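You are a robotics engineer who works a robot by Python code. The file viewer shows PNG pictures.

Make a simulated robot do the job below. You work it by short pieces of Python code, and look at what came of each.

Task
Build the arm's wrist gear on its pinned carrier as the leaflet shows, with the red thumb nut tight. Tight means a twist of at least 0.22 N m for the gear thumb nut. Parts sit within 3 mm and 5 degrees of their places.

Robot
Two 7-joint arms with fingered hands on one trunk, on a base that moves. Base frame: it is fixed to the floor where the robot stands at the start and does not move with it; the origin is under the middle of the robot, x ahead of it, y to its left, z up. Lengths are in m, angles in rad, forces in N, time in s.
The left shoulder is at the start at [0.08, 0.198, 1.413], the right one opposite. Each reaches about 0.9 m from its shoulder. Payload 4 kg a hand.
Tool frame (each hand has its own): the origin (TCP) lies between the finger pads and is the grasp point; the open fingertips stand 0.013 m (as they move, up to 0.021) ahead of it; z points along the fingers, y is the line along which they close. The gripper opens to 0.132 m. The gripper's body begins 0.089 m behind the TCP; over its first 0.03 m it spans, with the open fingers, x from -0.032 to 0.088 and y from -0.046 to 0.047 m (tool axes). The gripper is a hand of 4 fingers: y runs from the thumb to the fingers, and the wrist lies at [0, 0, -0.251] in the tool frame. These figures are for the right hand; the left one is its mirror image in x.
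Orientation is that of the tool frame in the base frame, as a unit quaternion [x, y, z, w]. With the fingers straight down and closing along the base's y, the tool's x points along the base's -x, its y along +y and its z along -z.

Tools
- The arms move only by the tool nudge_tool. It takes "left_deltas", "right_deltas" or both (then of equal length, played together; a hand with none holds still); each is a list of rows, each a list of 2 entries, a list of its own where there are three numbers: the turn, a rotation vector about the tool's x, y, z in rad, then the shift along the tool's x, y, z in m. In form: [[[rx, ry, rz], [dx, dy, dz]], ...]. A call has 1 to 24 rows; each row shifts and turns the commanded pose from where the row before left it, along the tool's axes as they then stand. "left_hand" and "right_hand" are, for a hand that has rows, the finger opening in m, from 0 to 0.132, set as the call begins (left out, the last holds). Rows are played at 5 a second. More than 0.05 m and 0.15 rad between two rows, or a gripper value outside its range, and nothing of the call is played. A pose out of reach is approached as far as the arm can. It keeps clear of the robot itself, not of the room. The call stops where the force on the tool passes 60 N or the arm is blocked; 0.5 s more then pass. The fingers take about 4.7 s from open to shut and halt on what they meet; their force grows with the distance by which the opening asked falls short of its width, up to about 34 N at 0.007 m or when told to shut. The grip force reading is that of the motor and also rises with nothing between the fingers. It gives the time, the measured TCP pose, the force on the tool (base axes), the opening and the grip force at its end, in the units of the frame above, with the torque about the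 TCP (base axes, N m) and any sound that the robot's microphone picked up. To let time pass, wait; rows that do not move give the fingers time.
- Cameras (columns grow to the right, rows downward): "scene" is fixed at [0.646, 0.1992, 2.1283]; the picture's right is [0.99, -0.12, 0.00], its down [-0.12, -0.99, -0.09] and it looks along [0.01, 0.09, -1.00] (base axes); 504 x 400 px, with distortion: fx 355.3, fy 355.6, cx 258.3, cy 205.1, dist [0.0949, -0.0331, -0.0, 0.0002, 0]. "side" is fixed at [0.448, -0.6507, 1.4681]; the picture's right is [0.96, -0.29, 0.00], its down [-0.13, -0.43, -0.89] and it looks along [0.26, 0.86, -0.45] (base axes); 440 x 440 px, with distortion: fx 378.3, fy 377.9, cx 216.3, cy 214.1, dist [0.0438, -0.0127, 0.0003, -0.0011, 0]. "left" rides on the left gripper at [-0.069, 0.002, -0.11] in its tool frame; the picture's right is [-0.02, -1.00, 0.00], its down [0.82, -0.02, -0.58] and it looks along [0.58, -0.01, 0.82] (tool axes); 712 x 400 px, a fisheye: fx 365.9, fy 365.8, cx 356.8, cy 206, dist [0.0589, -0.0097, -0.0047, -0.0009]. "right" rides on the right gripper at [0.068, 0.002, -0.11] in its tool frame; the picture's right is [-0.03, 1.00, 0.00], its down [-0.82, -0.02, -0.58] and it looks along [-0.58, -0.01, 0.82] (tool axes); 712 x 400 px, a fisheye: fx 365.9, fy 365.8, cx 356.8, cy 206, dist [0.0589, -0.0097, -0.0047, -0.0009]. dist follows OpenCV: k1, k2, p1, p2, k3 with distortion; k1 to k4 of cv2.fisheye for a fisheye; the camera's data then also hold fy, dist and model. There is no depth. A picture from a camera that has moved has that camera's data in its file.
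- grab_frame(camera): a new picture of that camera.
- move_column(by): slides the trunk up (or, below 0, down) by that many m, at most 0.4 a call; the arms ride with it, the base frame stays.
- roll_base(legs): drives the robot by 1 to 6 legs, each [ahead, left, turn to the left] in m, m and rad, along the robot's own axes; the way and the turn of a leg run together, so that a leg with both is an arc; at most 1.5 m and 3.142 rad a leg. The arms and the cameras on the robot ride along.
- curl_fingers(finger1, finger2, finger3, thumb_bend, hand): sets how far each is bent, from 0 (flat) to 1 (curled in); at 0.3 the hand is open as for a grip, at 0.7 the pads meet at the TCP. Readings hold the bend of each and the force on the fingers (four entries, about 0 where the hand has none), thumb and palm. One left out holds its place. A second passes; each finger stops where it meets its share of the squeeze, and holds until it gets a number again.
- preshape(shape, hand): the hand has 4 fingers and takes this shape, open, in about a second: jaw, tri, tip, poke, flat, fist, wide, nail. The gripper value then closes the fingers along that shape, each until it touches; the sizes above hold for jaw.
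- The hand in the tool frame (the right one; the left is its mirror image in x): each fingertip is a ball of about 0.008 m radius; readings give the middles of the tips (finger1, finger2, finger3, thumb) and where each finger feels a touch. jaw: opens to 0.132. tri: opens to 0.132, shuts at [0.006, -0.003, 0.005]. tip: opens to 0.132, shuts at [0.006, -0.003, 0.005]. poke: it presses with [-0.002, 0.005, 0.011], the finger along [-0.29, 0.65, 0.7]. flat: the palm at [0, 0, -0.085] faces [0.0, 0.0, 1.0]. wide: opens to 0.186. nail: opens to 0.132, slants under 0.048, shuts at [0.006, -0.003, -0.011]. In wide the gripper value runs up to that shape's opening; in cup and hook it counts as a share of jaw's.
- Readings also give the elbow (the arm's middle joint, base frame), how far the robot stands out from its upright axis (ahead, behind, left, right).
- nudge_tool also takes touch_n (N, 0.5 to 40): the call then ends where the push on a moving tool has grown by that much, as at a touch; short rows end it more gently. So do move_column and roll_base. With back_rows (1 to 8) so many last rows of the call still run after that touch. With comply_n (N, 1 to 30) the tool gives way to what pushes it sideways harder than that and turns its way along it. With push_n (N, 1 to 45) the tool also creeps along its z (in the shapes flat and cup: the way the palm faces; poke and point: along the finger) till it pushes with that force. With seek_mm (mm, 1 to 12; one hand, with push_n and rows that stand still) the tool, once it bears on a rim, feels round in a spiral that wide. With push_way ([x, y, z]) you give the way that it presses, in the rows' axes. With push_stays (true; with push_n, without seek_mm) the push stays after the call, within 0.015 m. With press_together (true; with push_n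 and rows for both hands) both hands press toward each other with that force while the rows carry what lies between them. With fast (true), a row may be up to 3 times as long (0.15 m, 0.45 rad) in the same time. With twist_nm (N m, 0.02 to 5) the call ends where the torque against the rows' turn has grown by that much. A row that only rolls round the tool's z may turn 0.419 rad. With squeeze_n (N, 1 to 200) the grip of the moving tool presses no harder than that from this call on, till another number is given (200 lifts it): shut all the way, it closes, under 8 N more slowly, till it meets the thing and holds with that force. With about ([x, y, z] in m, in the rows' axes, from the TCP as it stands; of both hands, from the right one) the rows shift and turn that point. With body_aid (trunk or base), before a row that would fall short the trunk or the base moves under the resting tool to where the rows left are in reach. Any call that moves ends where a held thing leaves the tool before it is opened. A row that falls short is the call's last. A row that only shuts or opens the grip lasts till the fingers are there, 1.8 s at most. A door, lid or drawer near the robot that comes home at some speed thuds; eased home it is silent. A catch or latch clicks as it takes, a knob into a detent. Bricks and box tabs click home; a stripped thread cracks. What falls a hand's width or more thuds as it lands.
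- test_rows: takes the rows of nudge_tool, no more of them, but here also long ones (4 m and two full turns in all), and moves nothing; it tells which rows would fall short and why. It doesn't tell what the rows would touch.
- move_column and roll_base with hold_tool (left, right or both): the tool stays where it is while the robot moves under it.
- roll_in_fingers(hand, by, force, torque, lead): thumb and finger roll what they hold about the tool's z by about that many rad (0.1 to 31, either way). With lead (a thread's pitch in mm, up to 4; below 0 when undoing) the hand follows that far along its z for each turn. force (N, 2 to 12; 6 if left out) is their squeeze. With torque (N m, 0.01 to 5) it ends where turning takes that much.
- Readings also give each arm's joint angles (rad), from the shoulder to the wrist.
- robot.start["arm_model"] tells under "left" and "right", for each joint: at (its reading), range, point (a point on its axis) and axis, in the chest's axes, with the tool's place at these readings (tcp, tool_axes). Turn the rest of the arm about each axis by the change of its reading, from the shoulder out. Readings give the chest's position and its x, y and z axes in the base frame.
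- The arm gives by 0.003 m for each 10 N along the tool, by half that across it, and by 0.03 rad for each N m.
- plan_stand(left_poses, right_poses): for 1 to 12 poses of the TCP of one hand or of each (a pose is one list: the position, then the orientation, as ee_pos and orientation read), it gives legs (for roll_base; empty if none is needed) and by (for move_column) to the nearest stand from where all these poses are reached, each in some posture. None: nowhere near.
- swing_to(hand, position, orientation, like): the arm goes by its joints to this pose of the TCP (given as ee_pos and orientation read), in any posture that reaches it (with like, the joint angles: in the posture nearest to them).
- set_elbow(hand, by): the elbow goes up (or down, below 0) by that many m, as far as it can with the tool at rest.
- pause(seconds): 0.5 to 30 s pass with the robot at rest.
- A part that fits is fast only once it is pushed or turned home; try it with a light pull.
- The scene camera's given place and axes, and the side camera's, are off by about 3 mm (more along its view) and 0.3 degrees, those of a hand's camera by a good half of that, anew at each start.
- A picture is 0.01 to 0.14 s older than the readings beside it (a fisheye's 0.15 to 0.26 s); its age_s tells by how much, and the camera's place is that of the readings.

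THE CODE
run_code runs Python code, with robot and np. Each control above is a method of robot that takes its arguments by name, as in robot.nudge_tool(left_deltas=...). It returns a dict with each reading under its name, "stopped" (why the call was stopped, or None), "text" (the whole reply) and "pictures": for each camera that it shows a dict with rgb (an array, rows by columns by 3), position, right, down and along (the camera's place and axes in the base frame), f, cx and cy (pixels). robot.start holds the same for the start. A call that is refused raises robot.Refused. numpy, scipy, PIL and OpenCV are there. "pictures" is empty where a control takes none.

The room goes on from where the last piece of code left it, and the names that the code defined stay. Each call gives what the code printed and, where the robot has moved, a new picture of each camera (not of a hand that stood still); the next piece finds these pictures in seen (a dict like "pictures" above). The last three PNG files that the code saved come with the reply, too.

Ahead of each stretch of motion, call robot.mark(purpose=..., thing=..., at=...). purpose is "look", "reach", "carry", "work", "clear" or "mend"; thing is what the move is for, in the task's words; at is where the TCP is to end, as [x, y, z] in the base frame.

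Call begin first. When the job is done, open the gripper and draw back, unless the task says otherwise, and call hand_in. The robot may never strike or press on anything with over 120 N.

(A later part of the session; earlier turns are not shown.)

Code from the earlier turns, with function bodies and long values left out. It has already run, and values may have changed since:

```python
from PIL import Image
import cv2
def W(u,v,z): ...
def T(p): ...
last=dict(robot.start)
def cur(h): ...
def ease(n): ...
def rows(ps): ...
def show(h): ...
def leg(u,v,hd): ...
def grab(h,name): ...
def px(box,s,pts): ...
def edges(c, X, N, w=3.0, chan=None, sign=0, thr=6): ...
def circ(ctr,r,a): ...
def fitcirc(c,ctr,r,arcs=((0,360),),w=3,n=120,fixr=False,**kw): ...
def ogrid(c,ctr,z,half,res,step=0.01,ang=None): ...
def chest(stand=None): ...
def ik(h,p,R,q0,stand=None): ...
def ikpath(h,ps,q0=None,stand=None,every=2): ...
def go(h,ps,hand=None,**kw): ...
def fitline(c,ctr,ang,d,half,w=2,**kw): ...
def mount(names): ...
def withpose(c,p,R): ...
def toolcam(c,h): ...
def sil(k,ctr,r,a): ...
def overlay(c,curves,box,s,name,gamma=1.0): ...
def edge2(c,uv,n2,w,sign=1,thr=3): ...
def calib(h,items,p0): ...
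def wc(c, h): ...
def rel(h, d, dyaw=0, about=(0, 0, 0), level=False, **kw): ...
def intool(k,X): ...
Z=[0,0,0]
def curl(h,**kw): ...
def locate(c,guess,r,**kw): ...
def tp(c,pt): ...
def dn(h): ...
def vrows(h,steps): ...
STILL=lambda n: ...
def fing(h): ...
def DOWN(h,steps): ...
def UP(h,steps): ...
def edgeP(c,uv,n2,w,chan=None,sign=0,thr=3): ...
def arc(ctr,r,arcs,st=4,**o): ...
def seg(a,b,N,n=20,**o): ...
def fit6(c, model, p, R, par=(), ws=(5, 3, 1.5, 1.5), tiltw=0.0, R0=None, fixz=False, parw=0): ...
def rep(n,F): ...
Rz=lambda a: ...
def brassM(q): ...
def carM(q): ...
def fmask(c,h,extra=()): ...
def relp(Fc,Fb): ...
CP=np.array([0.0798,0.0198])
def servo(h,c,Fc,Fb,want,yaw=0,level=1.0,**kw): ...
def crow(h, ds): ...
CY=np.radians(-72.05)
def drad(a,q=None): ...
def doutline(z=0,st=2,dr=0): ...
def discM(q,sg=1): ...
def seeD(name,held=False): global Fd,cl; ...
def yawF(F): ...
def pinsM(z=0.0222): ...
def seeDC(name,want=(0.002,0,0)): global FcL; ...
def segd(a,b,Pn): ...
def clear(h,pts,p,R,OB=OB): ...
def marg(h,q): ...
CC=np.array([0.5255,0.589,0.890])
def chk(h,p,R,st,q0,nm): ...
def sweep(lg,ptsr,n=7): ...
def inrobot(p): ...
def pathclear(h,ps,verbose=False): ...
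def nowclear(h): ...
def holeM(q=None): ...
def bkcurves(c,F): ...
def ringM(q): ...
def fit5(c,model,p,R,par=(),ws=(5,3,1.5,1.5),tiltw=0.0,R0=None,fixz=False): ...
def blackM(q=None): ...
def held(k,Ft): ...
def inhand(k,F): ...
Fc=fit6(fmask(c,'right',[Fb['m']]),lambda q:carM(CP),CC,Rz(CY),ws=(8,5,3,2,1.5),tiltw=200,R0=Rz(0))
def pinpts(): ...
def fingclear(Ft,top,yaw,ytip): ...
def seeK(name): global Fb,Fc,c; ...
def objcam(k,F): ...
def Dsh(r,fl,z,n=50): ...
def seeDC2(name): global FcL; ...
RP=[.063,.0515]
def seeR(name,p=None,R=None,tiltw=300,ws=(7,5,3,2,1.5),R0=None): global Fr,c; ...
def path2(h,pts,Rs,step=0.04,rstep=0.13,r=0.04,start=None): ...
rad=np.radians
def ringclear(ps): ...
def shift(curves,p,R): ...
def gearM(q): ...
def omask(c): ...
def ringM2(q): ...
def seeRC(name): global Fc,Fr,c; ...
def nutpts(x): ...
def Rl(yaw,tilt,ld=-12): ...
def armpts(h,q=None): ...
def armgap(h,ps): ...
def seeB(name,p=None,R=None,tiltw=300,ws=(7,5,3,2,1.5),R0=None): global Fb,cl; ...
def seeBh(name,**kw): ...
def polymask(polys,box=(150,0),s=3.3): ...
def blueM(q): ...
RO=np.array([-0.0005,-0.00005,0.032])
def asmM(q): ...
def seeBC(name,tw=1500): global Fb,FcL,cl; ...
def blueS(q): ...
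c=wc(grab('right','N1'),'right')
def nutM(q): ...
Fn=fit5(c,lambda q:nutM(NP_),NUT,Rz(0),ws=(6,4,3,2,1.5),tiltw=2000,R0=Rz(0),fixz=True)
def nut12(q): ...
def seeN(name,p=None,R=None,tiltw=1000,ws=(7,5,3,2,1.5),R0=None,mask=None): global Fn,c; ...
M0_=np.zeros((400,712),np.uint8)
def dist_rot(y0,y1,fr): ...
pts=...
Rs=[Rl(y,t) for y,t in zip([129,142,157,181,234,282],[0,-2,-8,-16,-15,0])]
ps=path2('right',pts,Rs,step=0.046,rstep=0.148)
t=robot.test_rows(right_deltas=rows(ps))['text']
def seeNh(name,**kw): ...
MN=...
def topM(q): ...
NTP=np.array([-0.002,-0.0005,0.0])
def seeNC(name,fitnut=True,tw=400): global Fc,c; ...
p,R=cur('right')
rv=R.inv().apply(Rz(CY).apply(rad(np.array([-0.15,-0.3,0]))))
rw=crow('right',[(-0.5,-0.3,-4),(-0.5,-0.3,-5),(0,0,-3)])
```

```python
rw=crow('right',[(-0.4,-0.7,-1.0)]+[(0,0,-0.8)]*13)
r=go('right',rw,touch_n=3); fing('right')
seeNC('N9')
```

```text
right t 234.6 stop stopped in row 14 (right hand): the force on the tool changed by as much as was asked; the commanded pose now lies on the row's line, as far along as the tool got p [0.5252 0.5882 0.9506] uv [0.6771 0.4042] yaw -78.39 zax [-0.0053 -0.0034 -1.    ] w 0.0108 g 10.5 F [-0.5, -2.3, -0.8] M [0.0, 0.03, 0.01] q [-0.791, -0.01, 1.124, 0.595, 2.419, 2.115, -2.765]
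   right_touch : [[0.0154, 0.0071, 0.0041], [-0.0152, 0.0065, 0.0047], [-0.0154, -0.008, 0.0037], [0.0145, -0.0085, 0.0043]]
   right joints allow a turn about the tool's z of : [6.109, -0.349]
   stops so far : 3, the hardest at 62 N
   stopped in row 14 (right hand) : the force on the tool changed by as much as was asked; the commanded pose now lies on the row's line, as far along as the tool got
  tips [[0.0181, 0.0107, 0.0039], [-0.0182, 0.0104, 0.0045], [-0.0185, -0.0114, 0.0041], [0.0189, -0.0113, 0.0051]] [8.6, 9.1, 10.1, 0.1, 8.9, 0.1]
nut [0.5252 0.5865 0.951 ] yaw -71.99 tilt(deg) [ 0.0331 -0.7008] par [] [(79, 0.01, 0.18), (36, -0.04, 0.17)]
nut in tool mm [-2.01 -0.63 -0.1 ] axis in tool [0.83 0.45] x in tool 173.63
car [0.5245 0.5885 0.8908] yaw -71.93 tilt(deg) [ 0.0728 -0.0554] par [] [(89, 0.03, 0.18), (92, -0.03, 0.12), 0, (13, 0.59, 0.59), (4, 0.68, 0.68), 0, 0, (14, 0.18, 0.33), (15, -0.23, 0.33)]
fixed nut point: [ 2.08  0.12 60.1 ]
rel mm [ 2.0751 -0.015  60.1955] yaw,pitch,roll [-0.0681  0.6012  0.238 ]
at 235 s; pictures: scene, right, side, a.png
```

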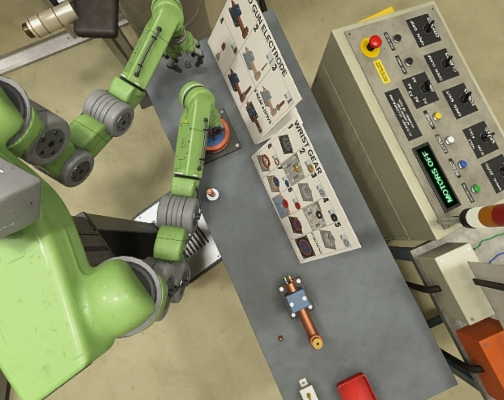

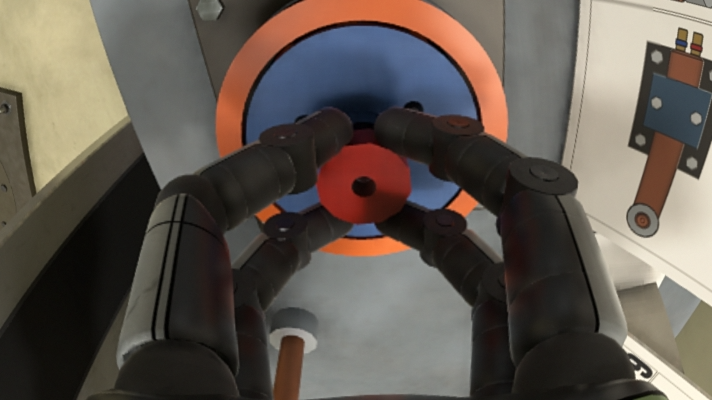

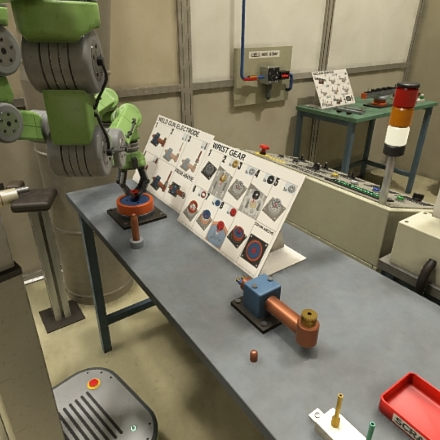

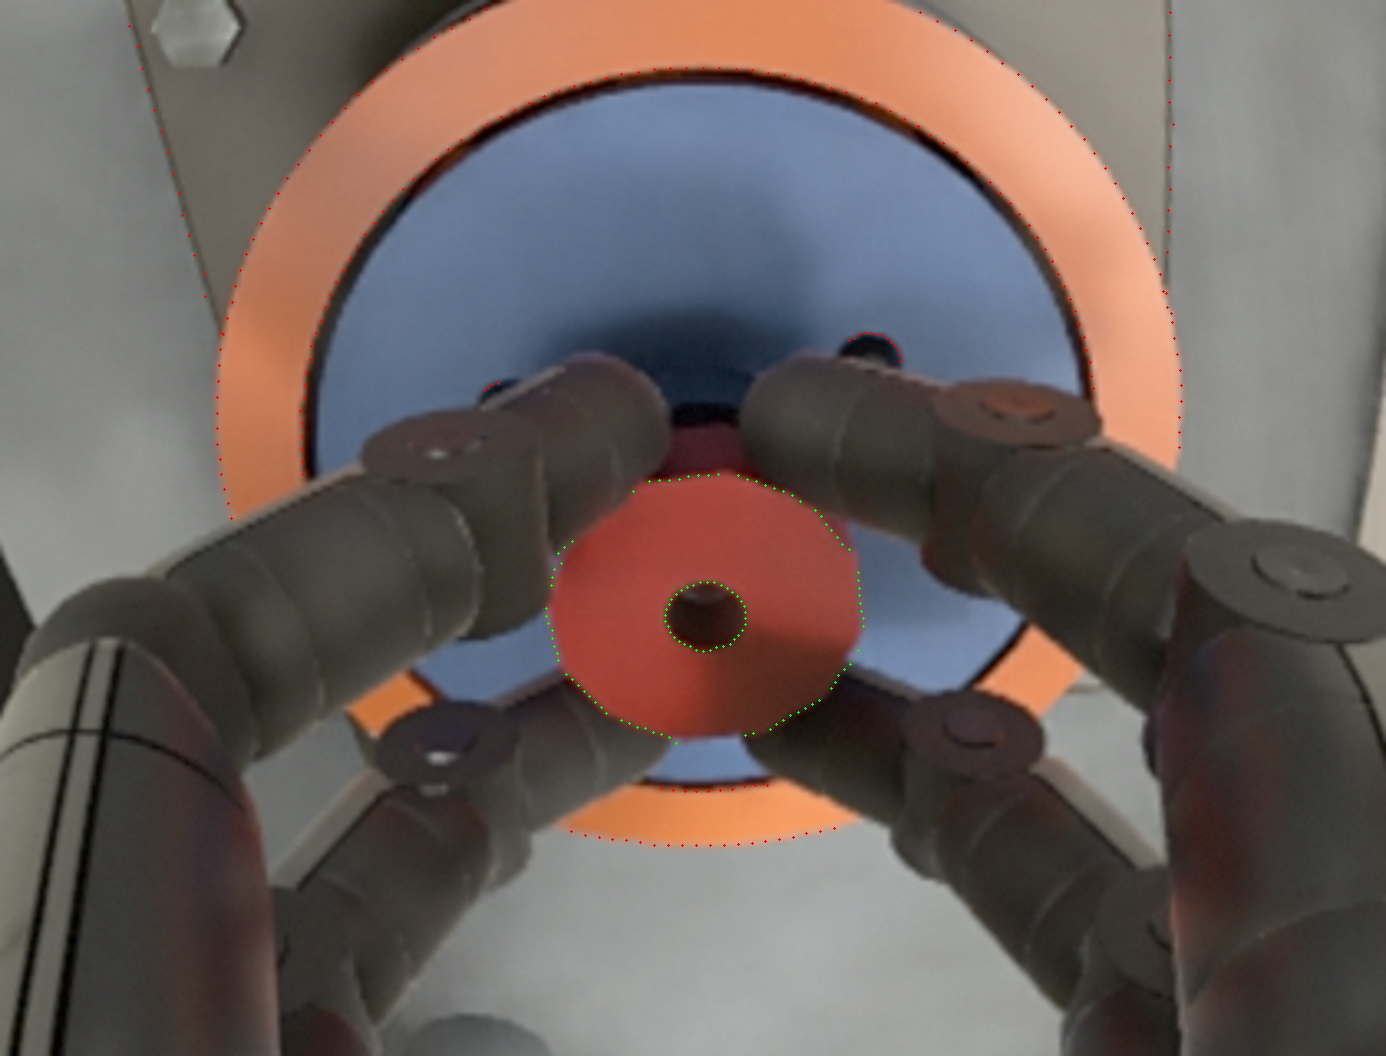

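```python
p,R=cur('right')
robot.mark(purpose='work',thing='red thumb nut',at=[float(p[0]),float(p[1]),float(p[2]-0.009)])
TW=lambda angs:[[[0,0,float(a)],Z] for a in angs]
rw=crow('right',[(0.35,0,0)])+STILL(2)+TW([0.15,0.25]+[0.35]*7)
r=go('right',rw,push_n=3,twist_nm=0.15); fing('right')
seeNC('N10')
```

```text
right t 237.5 stop None p [0.5261 0.5892 0.9503] uv [0.6782 0.4049] yaw 118.41 zax [-0.0041 -0.0069 -1.    ] w 0.0119 g 9.7 F [-0.6, -2.1, 1.4] M [0.0, -0.02, 0.03] q [-0.792, 0.113, 0.731, 0.995, 2.276, 2.337, -0.052]
   right_touch : [[0.0147, 0.0077, 0.0038], [-0.0157, 0.0079, 0.0043], [-0.0147, -0.0065, 0.0043], [0.015, -0.0064, 0.0043]]
   right joints allow a turn about the tool's z of : [3.142, -3.142]
   stops so far : 3, the hardest at 62 N
  tips [[0.0181, 0.0107, 0.0039], [-0.0182, 0.0104, 0.0045], [-0.0182, -0.011, 0.004], [0.0176, -0.011, 0.0042]] [10.5, 9.6, 9.7, 0.0, 8.6, 0.0]
nut [0.5247 0.5908 0.9506] yaw 125.79 tilt(deg) [0.0997 0.7743] par [] [(74, -0.01, 0.27), (36, -0.04, 0.12)]
nut in tool mm [-2.    0.08 -0.21] axis in tool [0.42 0.14] x in tool 172.58
car [0.5257 0.5891 0.8911] yaw -74.08 tilt(deg) [-0.0836 -0.0132] par [] [(88, 0.1, 0.18), (93, -0.03, 0.09), (36, -0.24, 0.24), 0, 0, 0, (1, 0.72, 0.72), (21, -0.38, 0.43), (14, 0.04, 0.31)]
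fixed nut point: [-2.03  0.23 59.32]
rel mm [-1.9083 -0.3326 59.5333] yaw,pitch,roll [-160.1355   -0.707    -0.3923]
at 237 s; pictures: scene, right, side, a.png
```

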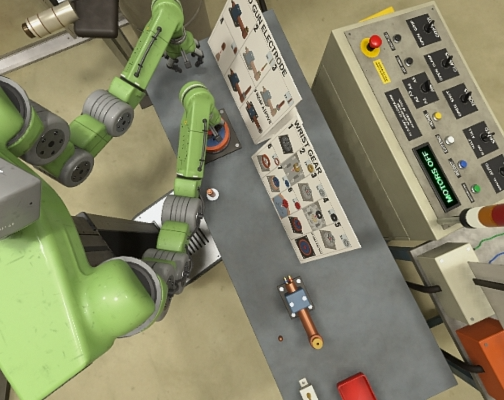

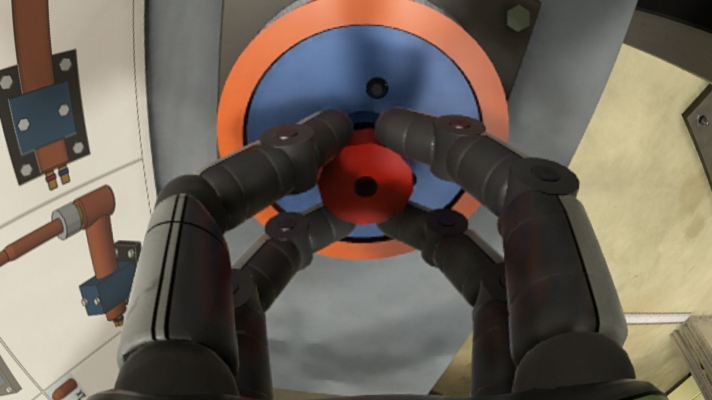

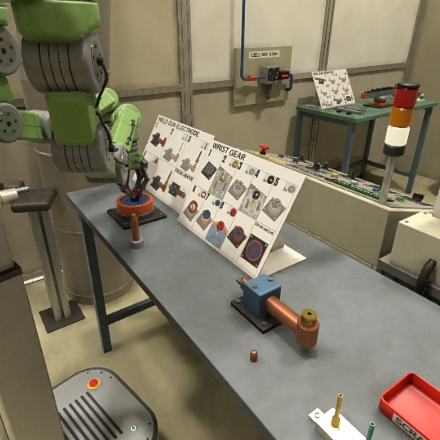

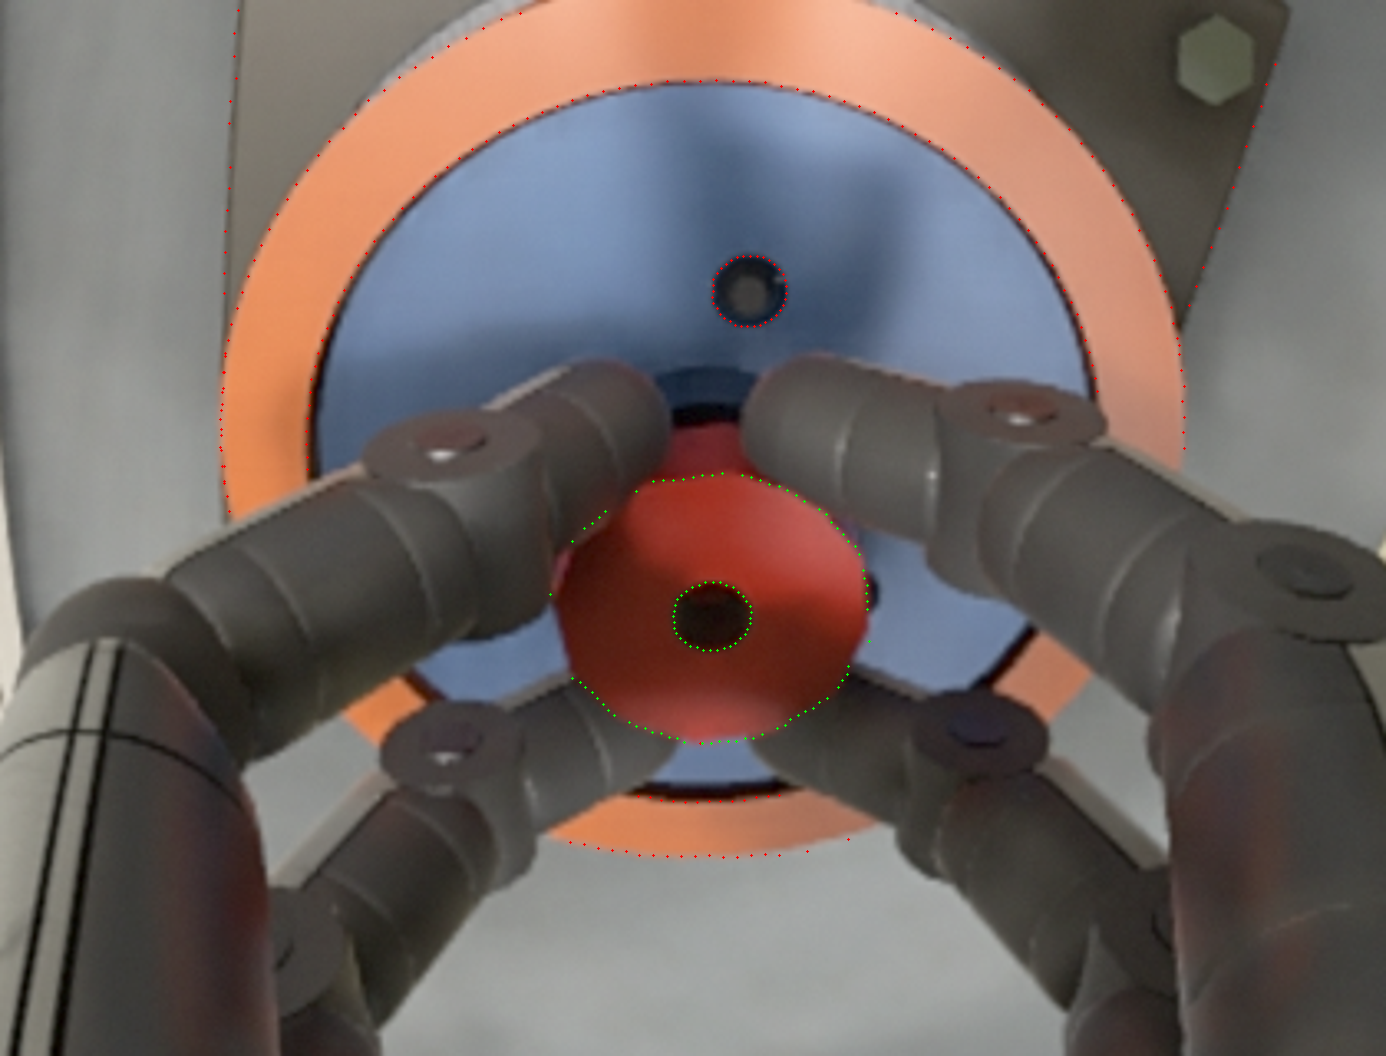

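```python
NP_=[0.01642,0.012,0.0042]; NTP=np.array([0.0003,-0.0003,-0.0037]); Fn['tp']=NTP.copy()
def lat(gain=0.00012):
    F=np.array(last['right_ft_force']); F[2]=0
    return [[Z,list(map(float,cur('right')[1].inv().apply(F*gain)))]]
r=go('right',lat()+TW([0.25]+[0.4]*6+[0.25]),push_n=3,twist_nm=0.15); fing('right')
seeNC('N11')
```

```text
right t 239.8 stop None p [0.525  0.5895 0.9486] uv [0.6773 0.4055] yaw -47.65 zax [-0.0059 -0.0083 -0.9999] w 0.0121 g 10.1 F [-0.6, 0.5, 3.4] M [0.04, 0.01, 0.0] q [-0.791, 0.297, 0.311, 1.321, 2.152, 2.512, 2.716]
   right_touch : [[0.0148, 0.0073, 0.0045], [-0.0148, 0.0072, 0.0048], [-0.0149, -0.0085, 0.0039], [0.0143, -0.0081, 0.004]]
   right joints allow a turn about the tool's z of : [0.349, -5.934]
   stops so far : 3, the hardest at 62 N
  tips [[0.0181, 0.0107, 0.0039], [-0.0182, 0.0104, 0.0045], [-0.0182, -0.011, 0.004], [0.0182, -0.0122, 0.0036]] [9.9, 9.0, 10.2, 0.0, 9.3, 0.1]
nut [0.5254 0.5893 0.9525] yaw -39.61 tilt(deg) [0.233  0.0643] par [] [(84, 0.01, 0.18), (36, 0.09, 0.15)]
nut in tool mm [ 0.17 -0.29 -3.95] axis in tool [0.25 0.37] x in tool 171.96
car [0.5252 0.5893 0.89  ] yaw -73.44 tilt(deg) [0.1167 0.0308] par [] [(90, 0.05, 0.13), (93, -0.08, 0.15), 0, 0, (25, 0.58, 0.87), 0, (11, 0.24, 0.24), (11, 0.11, 0.15), (28, -0.12, 0.38)]
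fixed nut point: [-0.12  0.03 62.24]
rel mm [-0.0128  0.0953 62.4963] yaw,pitch,roll [33.8266  0.001  -0.121 ]
at 240 s; pictures: scene, right, side, a.png
```

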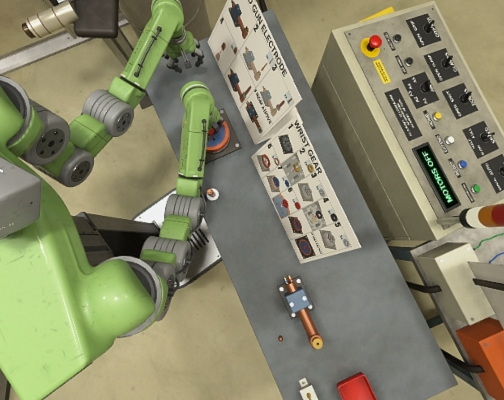

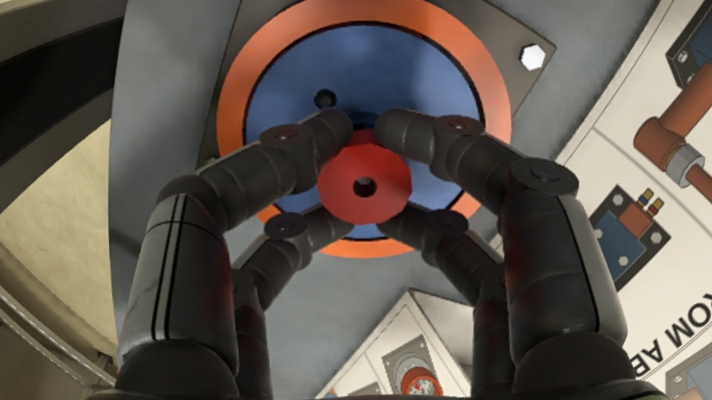

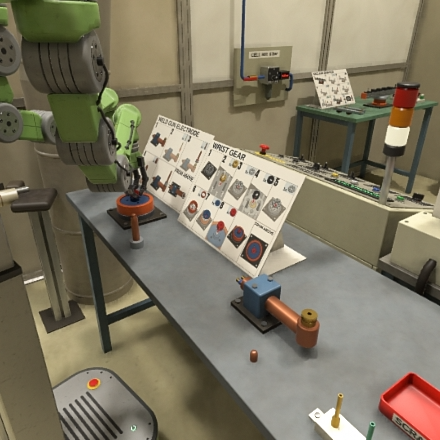

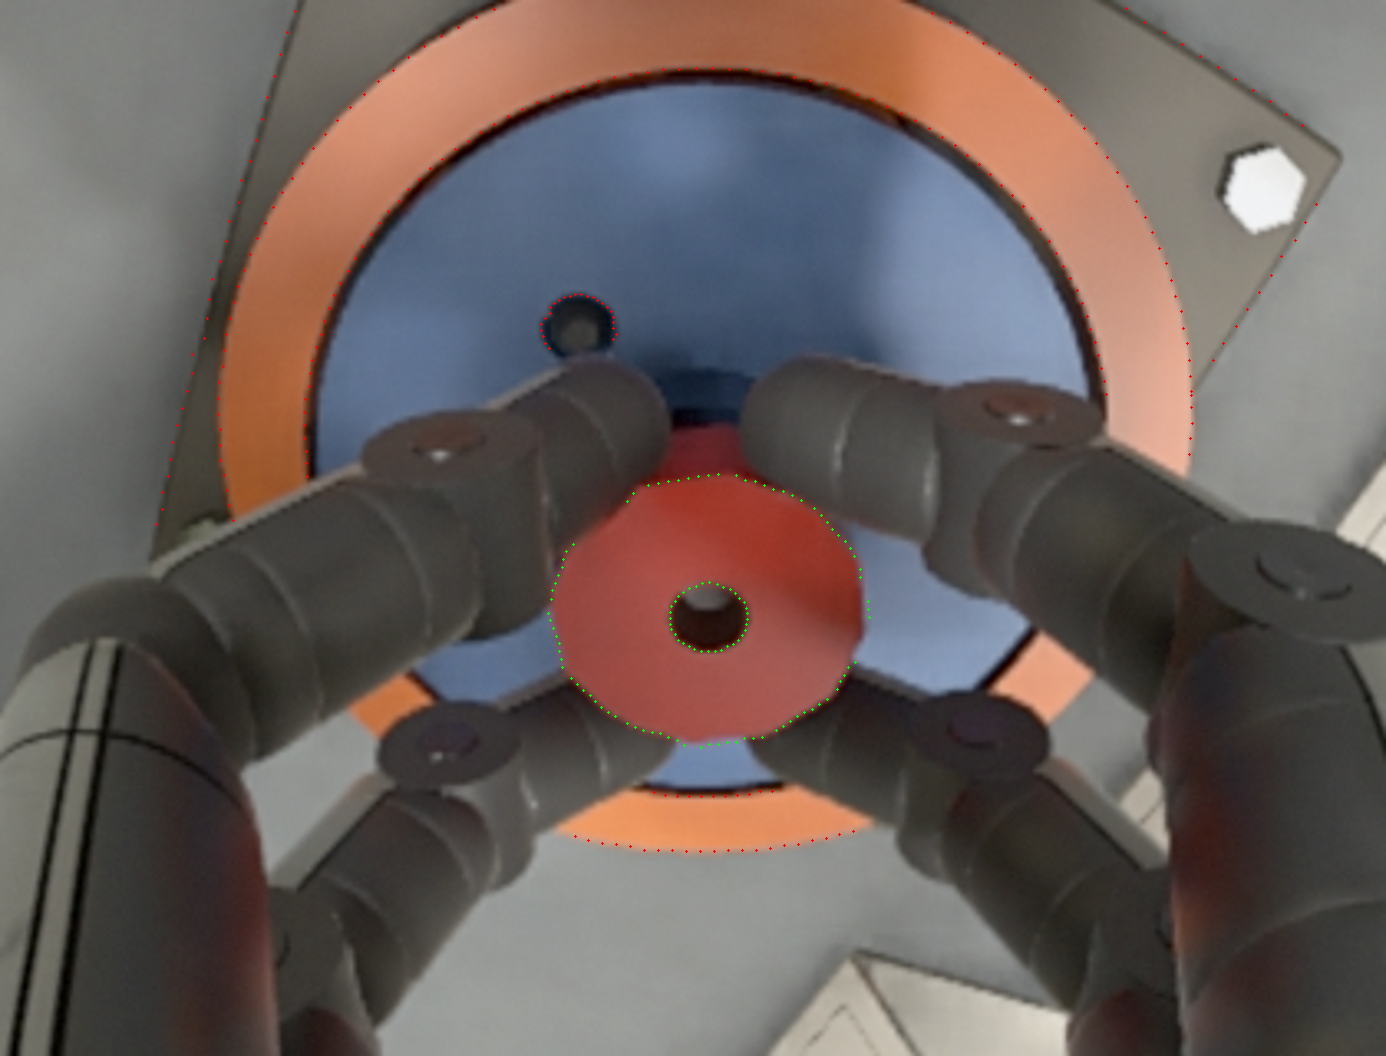

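```python
print(last['right_elbow'],T(last['right_elbow']),last['chest position']); nowclear('right')
print([T(x).round(3).tolist() for x in armpts('right')[::8]])
el=W(0.593,0.203,0.972); print('electrode top to arm axis',np.linalg.norm(armpts('right')-el,axis=1).min())
s=grab('side','S9'); im=Image.fromarray(s['rgb']).crop((40,110,200,270)); im.resize((1120,1120),Image.BICUBIC).save('a.png')
print(robot.test_rows(right_deltas=TW([-0.4]*14))['text'])
```

```text
[0.4516, 0.2998, 1.1291] [0.5206 0.151  1.1291] [0.2373, 0.2667, 1.4074]
clear now {'up': 0.292, 'fore': 0.231, 'wr': 0.199, 'hand': 0.169, 'cam': 0.263, 'fing': 0.145}
[[0.425, 0.007, 1.408], [0.451, 0.048, 1.247], [0.518, 0.154, 1.13], [0.574, 0.241, 1.13], [0.679, 0.405, 1.203], [0.678, 0.405, 1.133]]
electrode top to arm axis 0.162308496125423
every row is in reach
right fingertips at the last pose, as now bent (base frame): [[0.536, 0.607, 0.944], [0.538, 0.571, 0.944], [0.516, 0.57, 0.944], [0.513, 0.606, 0.944]]
at 240 s; pictures: scene, side, a.png
```

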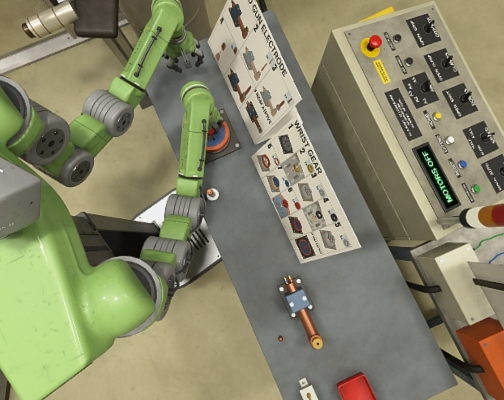

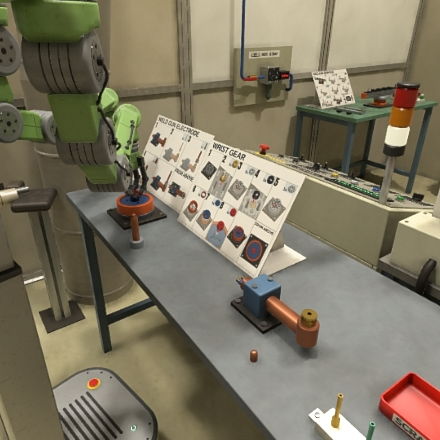

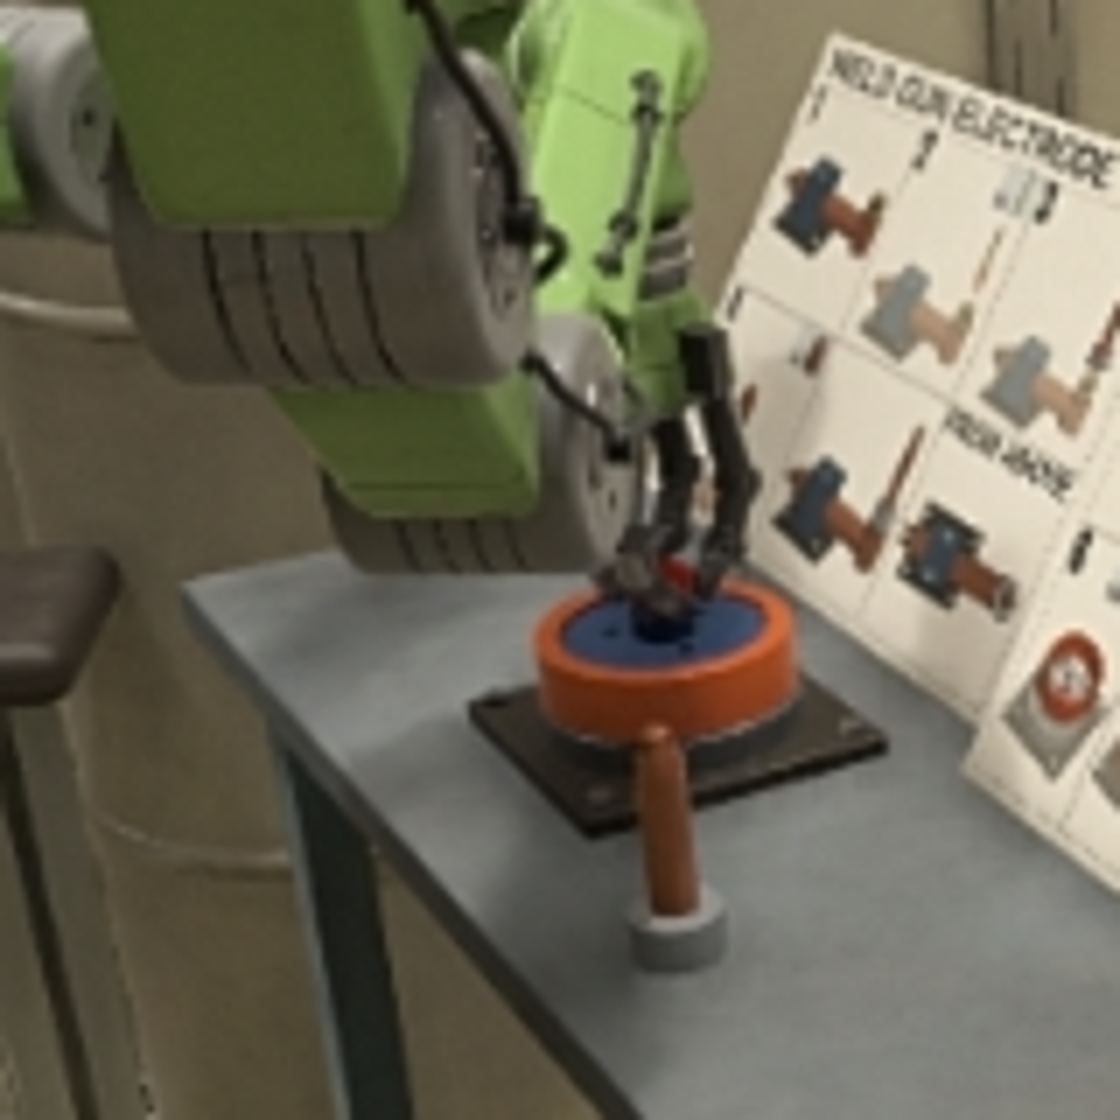

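```python
def prof(tot,mx=0.41):
    n=int(np.ceil((abs(tot)-0.5)/mx)); return list(np.sign(tot)*np.array([0.25]+[(abs(tot)-0.5)/n]*n+[0.25]))
def rewind(tot):
    r=go('right',UP('right',[0.0008])+STILL(2),hand=0.028)
    if max(last['right_finger forces'])>0.8 or last['right_width']<0.02: r=go('right',STILL(2))
    fing('right'); assert max(last['right_finger forces'])<0.8
    r=go('right',TW(prof(-tot))); fing('right')
rewind(5.85)
pt,Rt=cur('right'); seeN('N12',pt+Rt.apply([0,0,-0.003]),Fn['R'],tiltw=300,R0=Rz(0),mask=M0_)
Fc=fit6(fmask(c,'right'),topM,CC,Rz(CY),ws=(8,6,4,3,2,1.5),tiltw=400,R0=Rz(0)); rep('car',Fc); relp(Fc,Fn)
```

```text
right t 241.3 stop None p [0.5252 0.5897 0.9481] uv [0.6775 0.4057] yaw -47.64 zax [-0.0067 -0.0102 -0.9999] w 0.0292 g 0.1 F [0.4, -0.2, 0.0] M [0.01, 0.04, 0.01] q [-0.791, 0.298, 0.309, 1.318, 2.152, 2.51, 2.717]
   left_mean force : [-0.43, 0.04, -0.19]
   right_mean force : [0.41, -0.24, -0.08]
   right joints allow a turn about the tool's z of : [0.349, -5.934]
   stops so far : 3, the hardest at 62 N
  tips [[0.0176, 0.0221, 0.0048], [-0.0177, 0.0204, 0.0052], [-0.0178, -0.0224, 0.0048], [0.0185, -0.0218, 0.0053]] [0.1, 0.0, 0.1, 0.0, 0.0, 0.0]
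right t 245.1 stop None p [0.5248 0.5891 0.9482] uv [0.677  0.4052] yaw -72.18 zax [-0.0035 -0.0048 -1.    ] w 0.0297 g 0.0 F [0.6, 0.4, -0.3] M [-0.02, 0.0, -0.02] q [-0.792, 0.0, 1.066, 0.66, 2.398, 2.147, -2.889]
   right joints allow a turn about the tool's z of : [6.109, -0.175]
   stops so far : 3, the hardest at 62 N
  tips [[0.0176, 0.0221, 0.0048], [-0.0178, 0.0221, 0.0052], [-0.0178, -0.0224, 0.0048], [0.0185, -0.0218, 0.0053]] [0.1, 0.0, 0.0, 0.1, 0.0, 0.0]
nut [0.5255 0.5885 0.9525] yaw -39.64 tilt(deg) [-0.0012  0.0184] par [] [(82, -0.03, 0.16), (36, 0.21, 0.26)]
nut in tool mm [ 0.14  0.09 -4.13] axis in tool [0.25 0.2 ] x in tool 147.48
car [0.5253 0.5884 0.8898] yaw -71.64 tilt(deg) [ 0.0332 -0.0311] par [] [(83, 0.07, 0.16), (94, -0.02, 0.11), 0, 0, 0, (4, -0.93, 0.93), 0, (13, -0.08, 0.13), (15, -0.09, 0.23)]
rel mm [-0.1174  0.2038 62.7154] yaw,pitch,roll [32.0006 -0.0578  0.017 ]
at 245 s; pictures: scene, right, side, a.png
```

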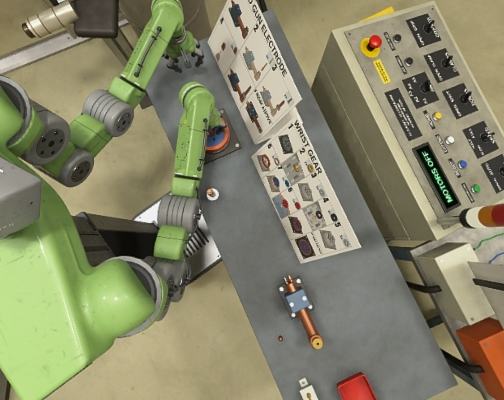

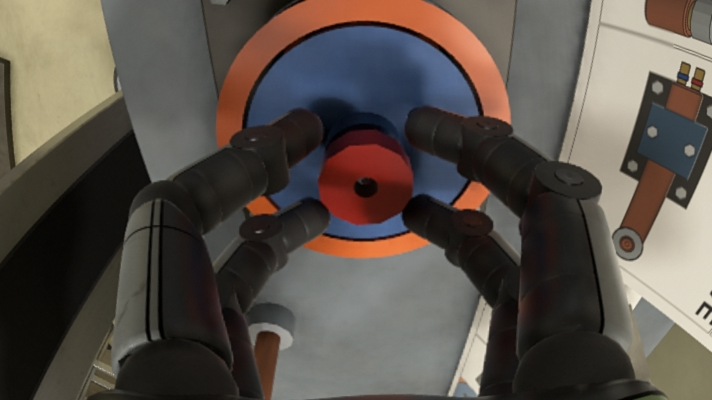

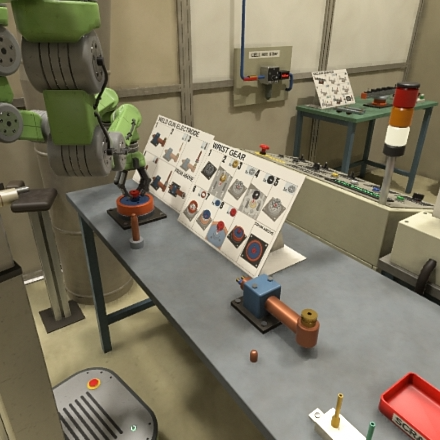

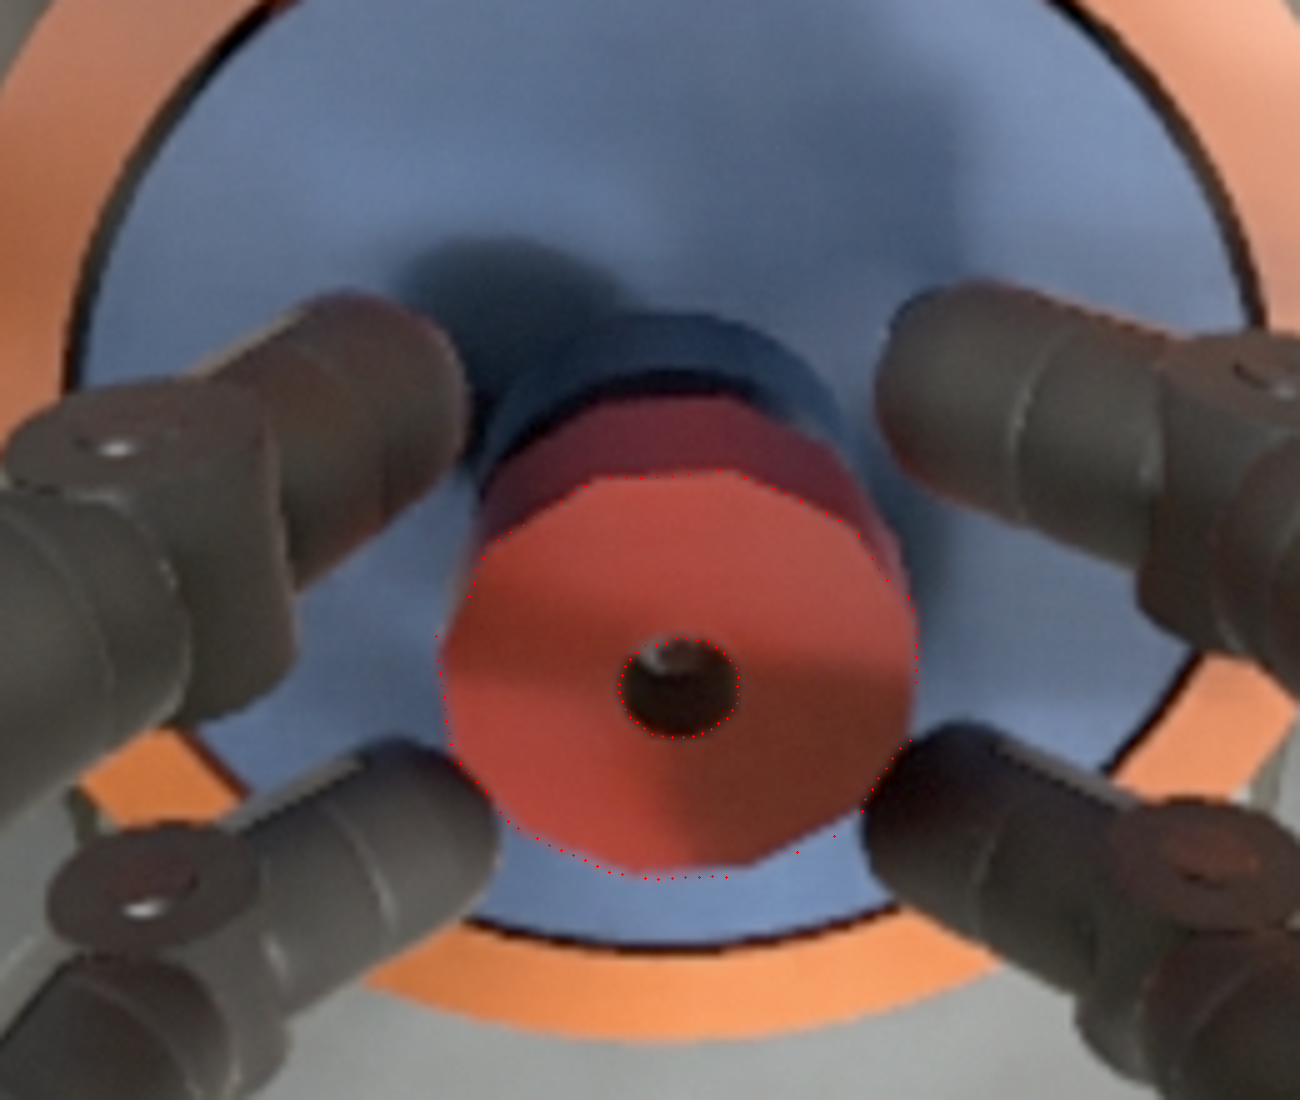

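```python
def stroke(angs,tw=0.15,up=0.0):
    r=go('right',[[Z,[0,0,-up]]] if up else STILL(1),hand=0.005,squeeze_n=10); fing('right')
    r=go('right',TW(angs),push_n=2,twist_nm=tw); fing('right'); return r
def seeOn(name):
    global Fc
    pt,Rt=cur('right'); seeN(name,pt+Rt.apply([0.0002,0,-0.0035]),Rt*Fn['tR'],tiltw=300,R0=Rz(0),mask=M0_)
    Fc=fit6(dict(c,mask=MN),topM,CC,Rz(CY),ws=(8,6,4,3,2,1.5),tiltw=400,R0=Rz(0)); rep('car',Fc); return relp(Fc,Fn)
stroke(prof(5.76),up=0.0006); seeOn('N13')
```

```text
right t 246.2 stop None p [0.5263 0.5885 0.9492] uv [0.6782 0.4042] yaw -72.34 zax [-0.0035 -0.0048 -1.    ] w 0.0141 g 7.5 F [1.0, -0.4, -0.2] M [-0.03, 0.02, 0.02] q [-0.792, 0.002, 1.065, 0.66, 2.398, 2.145, -2.887]
   right_touch : [[0.0132, 0.0106, 0.0044], [-0.0126, 0.008, 0.0036], [-0.0133, -0.01, 0.0021], [0.0138, -0.0084, 0.0035]]
   right joints allow a turn about the tool's z of : [6.109, -0.175]
   stops so far : 3, the hardest at 62 N
  tips [[0.017, 0.0119, 0.0044], [-0.0177, 0.0101, 0.0045], [-0.0184, -0.0119, 0.0028], [0.0191, -0.0124, 0.0036]] [5.7, 4.3, 5.2, 0.0, 3.7, 0.0]
right t 249.6 stop None p [0.5251 0.5899 0.9466] uv [0.6775 0.4059] yaw -42.30 zax [-0.0036 -0.0093 -1.    ] w 0.01 g 10.0 F [-0.7, 1.6, 2.1] M [0.02, 0.01, 0.02] q [-0.791, 0.314, 0.265, 1.347, 2.149, 2.512, 2.623]
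   right_touch : [[0.0141, 0.009, 0.004], [-0.0139, 0.0067, 0.0036], [-0.0144, -0.0086, 0.0043], [0.0142, -0.0088, 0.0047]]
   right joints allow a turn about the tool's z of : [0.349, -5.934]
   stops so far : 3, the hardest at 62 N
  tips [[0.0183, 0.0109, 0.0038], [-0.018, 0.0092, 0.0044], [-0.0185, -0.0104, 0.0036], [0.0187, -0.0104, 0.0042]] [11.2, 9.2, 10.5, 0.0, 8.9, 0.0]
nut [0.5252 0.5897 0.951 ] yaw -11.11 tilt(deg) [0.0156 0.0038] par [] [(81, -0.01, 0.24), (36, 0.12, 0.15)]
nut in tool mm [ 0.2  -0.66 -4.72] axis in tool [0.23 0.49] x in tool 148.79
car [0.525  0.5897 0.8898] yaw -74.66 tilt(deg) [0.0734 0.0366] par [] [(89, 0.01, 0.14), (96, -0.06, 0.16), 0, 0, (27, 0.1, 0.73), (1, 0.82, 0.82), (14, 0.23, 0.23), (10, 0.16, 0.39), (25, 0.02, 0.39)]
rel mm [ 0.0626  0.1855 61.2071] yaw,pitch,roll [63.5522  0.0164  0.0644]
at 250 s; pictures: scene, right, side, a.png
```

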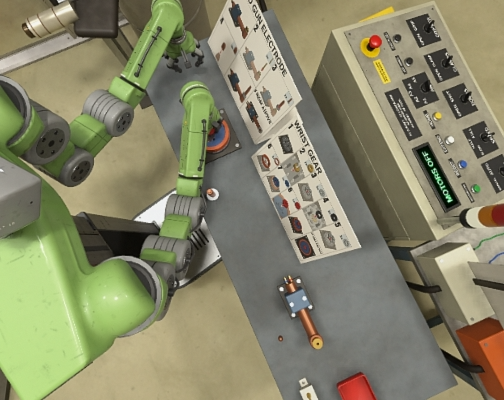

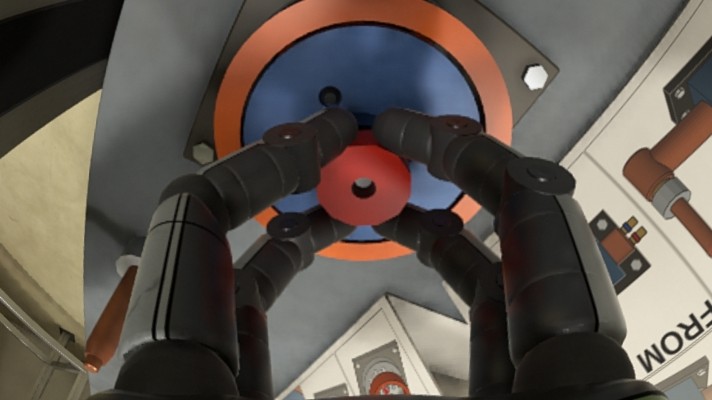

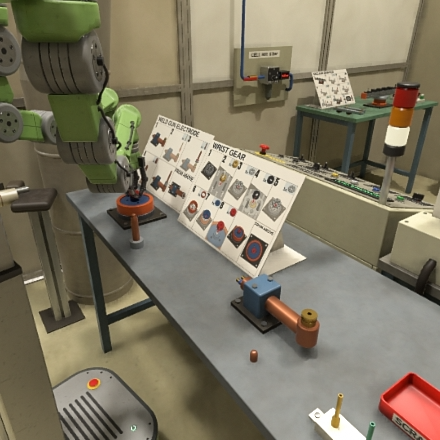

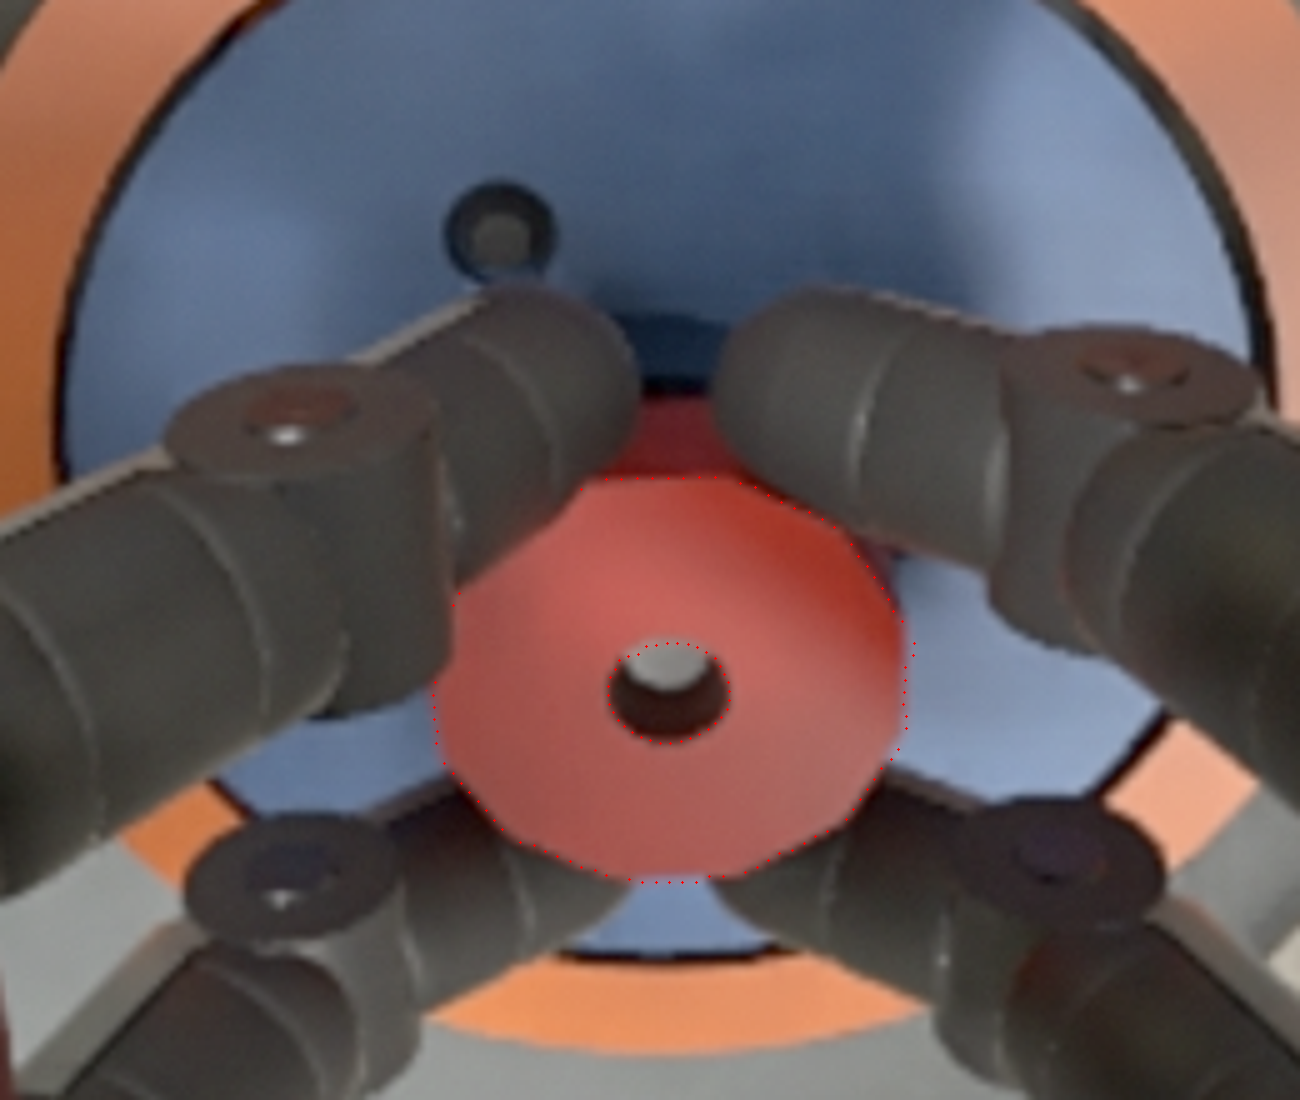

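```python
def rewind(tot,up=0.0012):
    r=go('right',UP('right',[up])+STILL(2),hand=0.028)
    if max(last['right_finger forces'])>0.8 or last['right_width']<0.02: r=go('right',STILL(2))
    fing('right'); assert max(last['right_finger forces'])<0.8
    r=go('right',TW(prof(-tot))); fing('right'); assert not r['stopped']
rewind(5.76,0.0015)
stroke(prof(5.76),up=0.0005); seeOn('N14')
```

```text
right t 250.7 stop None p [0.5259 0.5895 0.9475] uv [0.6781 0.4053] yaw -42.09 zax [-0.0043 -0.0112 -0.9999] w 0.03 g 0.1 F [0.2, -0.3, -0.5] M [0.0, 0.01, 0.0] q [-0.791, 0.312, 0.269, 1.346, 2.147, 2.515, 2.616]
   left_mean force : [-0.31, -0.24, -0.12]
   right_mean force : [0.13, 0.7, 0.26]
   right joints allow a turn about the tool's z of : [0.349, -5.934]
   stops so far : 3, the hardest at 62 N
  tips [[0.0174, 0.0229, 0.0051], [-0.0187, 0.023, 0.0055], [-0.0178, -0.0223, 0.0048], [0.0178, -0.0221, 0.0048]] [0.0, 0.1, 0.0, 0.0, 0.0, 0.0]
right t 254.3 stop None p [0.5254 0.5896 0.9478] uv [0.6777 0.4055] yaw -72.34 zax [-0.0043 -0.0093 -0.9999] w 0.0295 g 0.1 F [-0.6, -0.5, -0.1] M [0.02, -0.02, 0.02] q [-0.791, 0.016, 1.019, 0.703, 2.384, 2.173, -2.902]
   right joints allow a turn about the tool's z of : [6.109, -0.175]
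   stops so far : 3, the hardest at 62 N
  tips [[0.0184, 0.0224, 0.0054], [-0.018, 0.0222, 0.0058], [-0.0181, -0.0217, 0.005], [0.0178, -0.0221, 0.0048]] [0.1, 0.0, 0.0, 0.0, 0.0, 0.0]
right t 255.3 stop None p [0.5255 0.5884 0.9479] uv [0.6774 0.4043] yaw -72.43 zax [-0.0043 -0.0092 -0.9999] w 0.0149 g 7.4 F [1.1, 0.5, -1.3] M [0.02, -0.01, 0.02] q [-0.792, 0.017, 1.019, 0.703, 2.384, 2.173, -2.901]
   right_touch : [[0.0141, 0.0077, 0.0037], [-0.014, 0.0087, 0.0046], [-0.0142, -0.0082, 0.0042], [0.0156, -0.0091, 0.0041]]
   right joints allow a turn about the tool's z of : [6.109, -0.175]
   stops so far : 3, the hardest at 62 N
  tips [[0.0175, 0.0113, 0.0038], [-0.0187, 0.013, 0.0044], [-0.0178, -0.0114, 0.0041], [0.0188, -0.0139, 0.0038]] [4.4, 4.5, 3.9, 0.0, 4.2, 0.1]
right t 258.8 stop None p [0.5266 0.5886 0.9452] uv [0.6785 0.4042] yaw -42.45 zax [-0.0003 -0.0063 -1.    ] w 0.0141 g 9.8 F [-0.4, -0.4, 2.2] M [-0.01, 0.0, 0.02] q [-0.791, 0.326, 0.234, 1.368, 2.154, 2.506, 2.628]
   right_touch : [[0.0145, 0.0069, 0.0039], [-0.0144, 0.0084, 0.0037], [-0.0135, -0.008, 0.0025], [0.0136, -0.0092, 0.0046]]
   right joints allow a turn about the tool's z of : [0.349, -5.934]
   stops so far : 3, the hardest at 62 N
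  tips [[0.0175, 0.0098, 0.0037], [-0.0182, 0.0119, 0.004], [-0.0178, -0.0113, 0.003], [0.0192, -0.0121, 0.0037]] [7.6, 8.2, 9.0, 0.0, 8.0, 0.1]
nut [0.5262 0.589  0.9506] yaw -10.30 tilt(deg) [0.0068 0.0083] par [] [(96, -0.01, 0.13), (34, 0.17, 0.21)]
nut in tool mm [ 0.36 -0.18 -5.33] axis in tool [0.22 0.29] x in tool 147.86
car [0.5262 0.5888 0.8903] yaw -73.97 tilt(deg) [0.0268 0.0499] par [] [(91, 0.04, 0.16), (97, -0.06, 0.13), 0, 0, (24, 0.29, 0.73), 0, (14, 0.37, 0.4), (9, -0.1, 0.22), (25, 0.08, 0.3)]
rel mm [-0.1502  0.0324 60.2721] yaw,pitch,roll [63.6628  0.0345  0.0307]
at 259 s; pictures: scene, right, side, a.png
```

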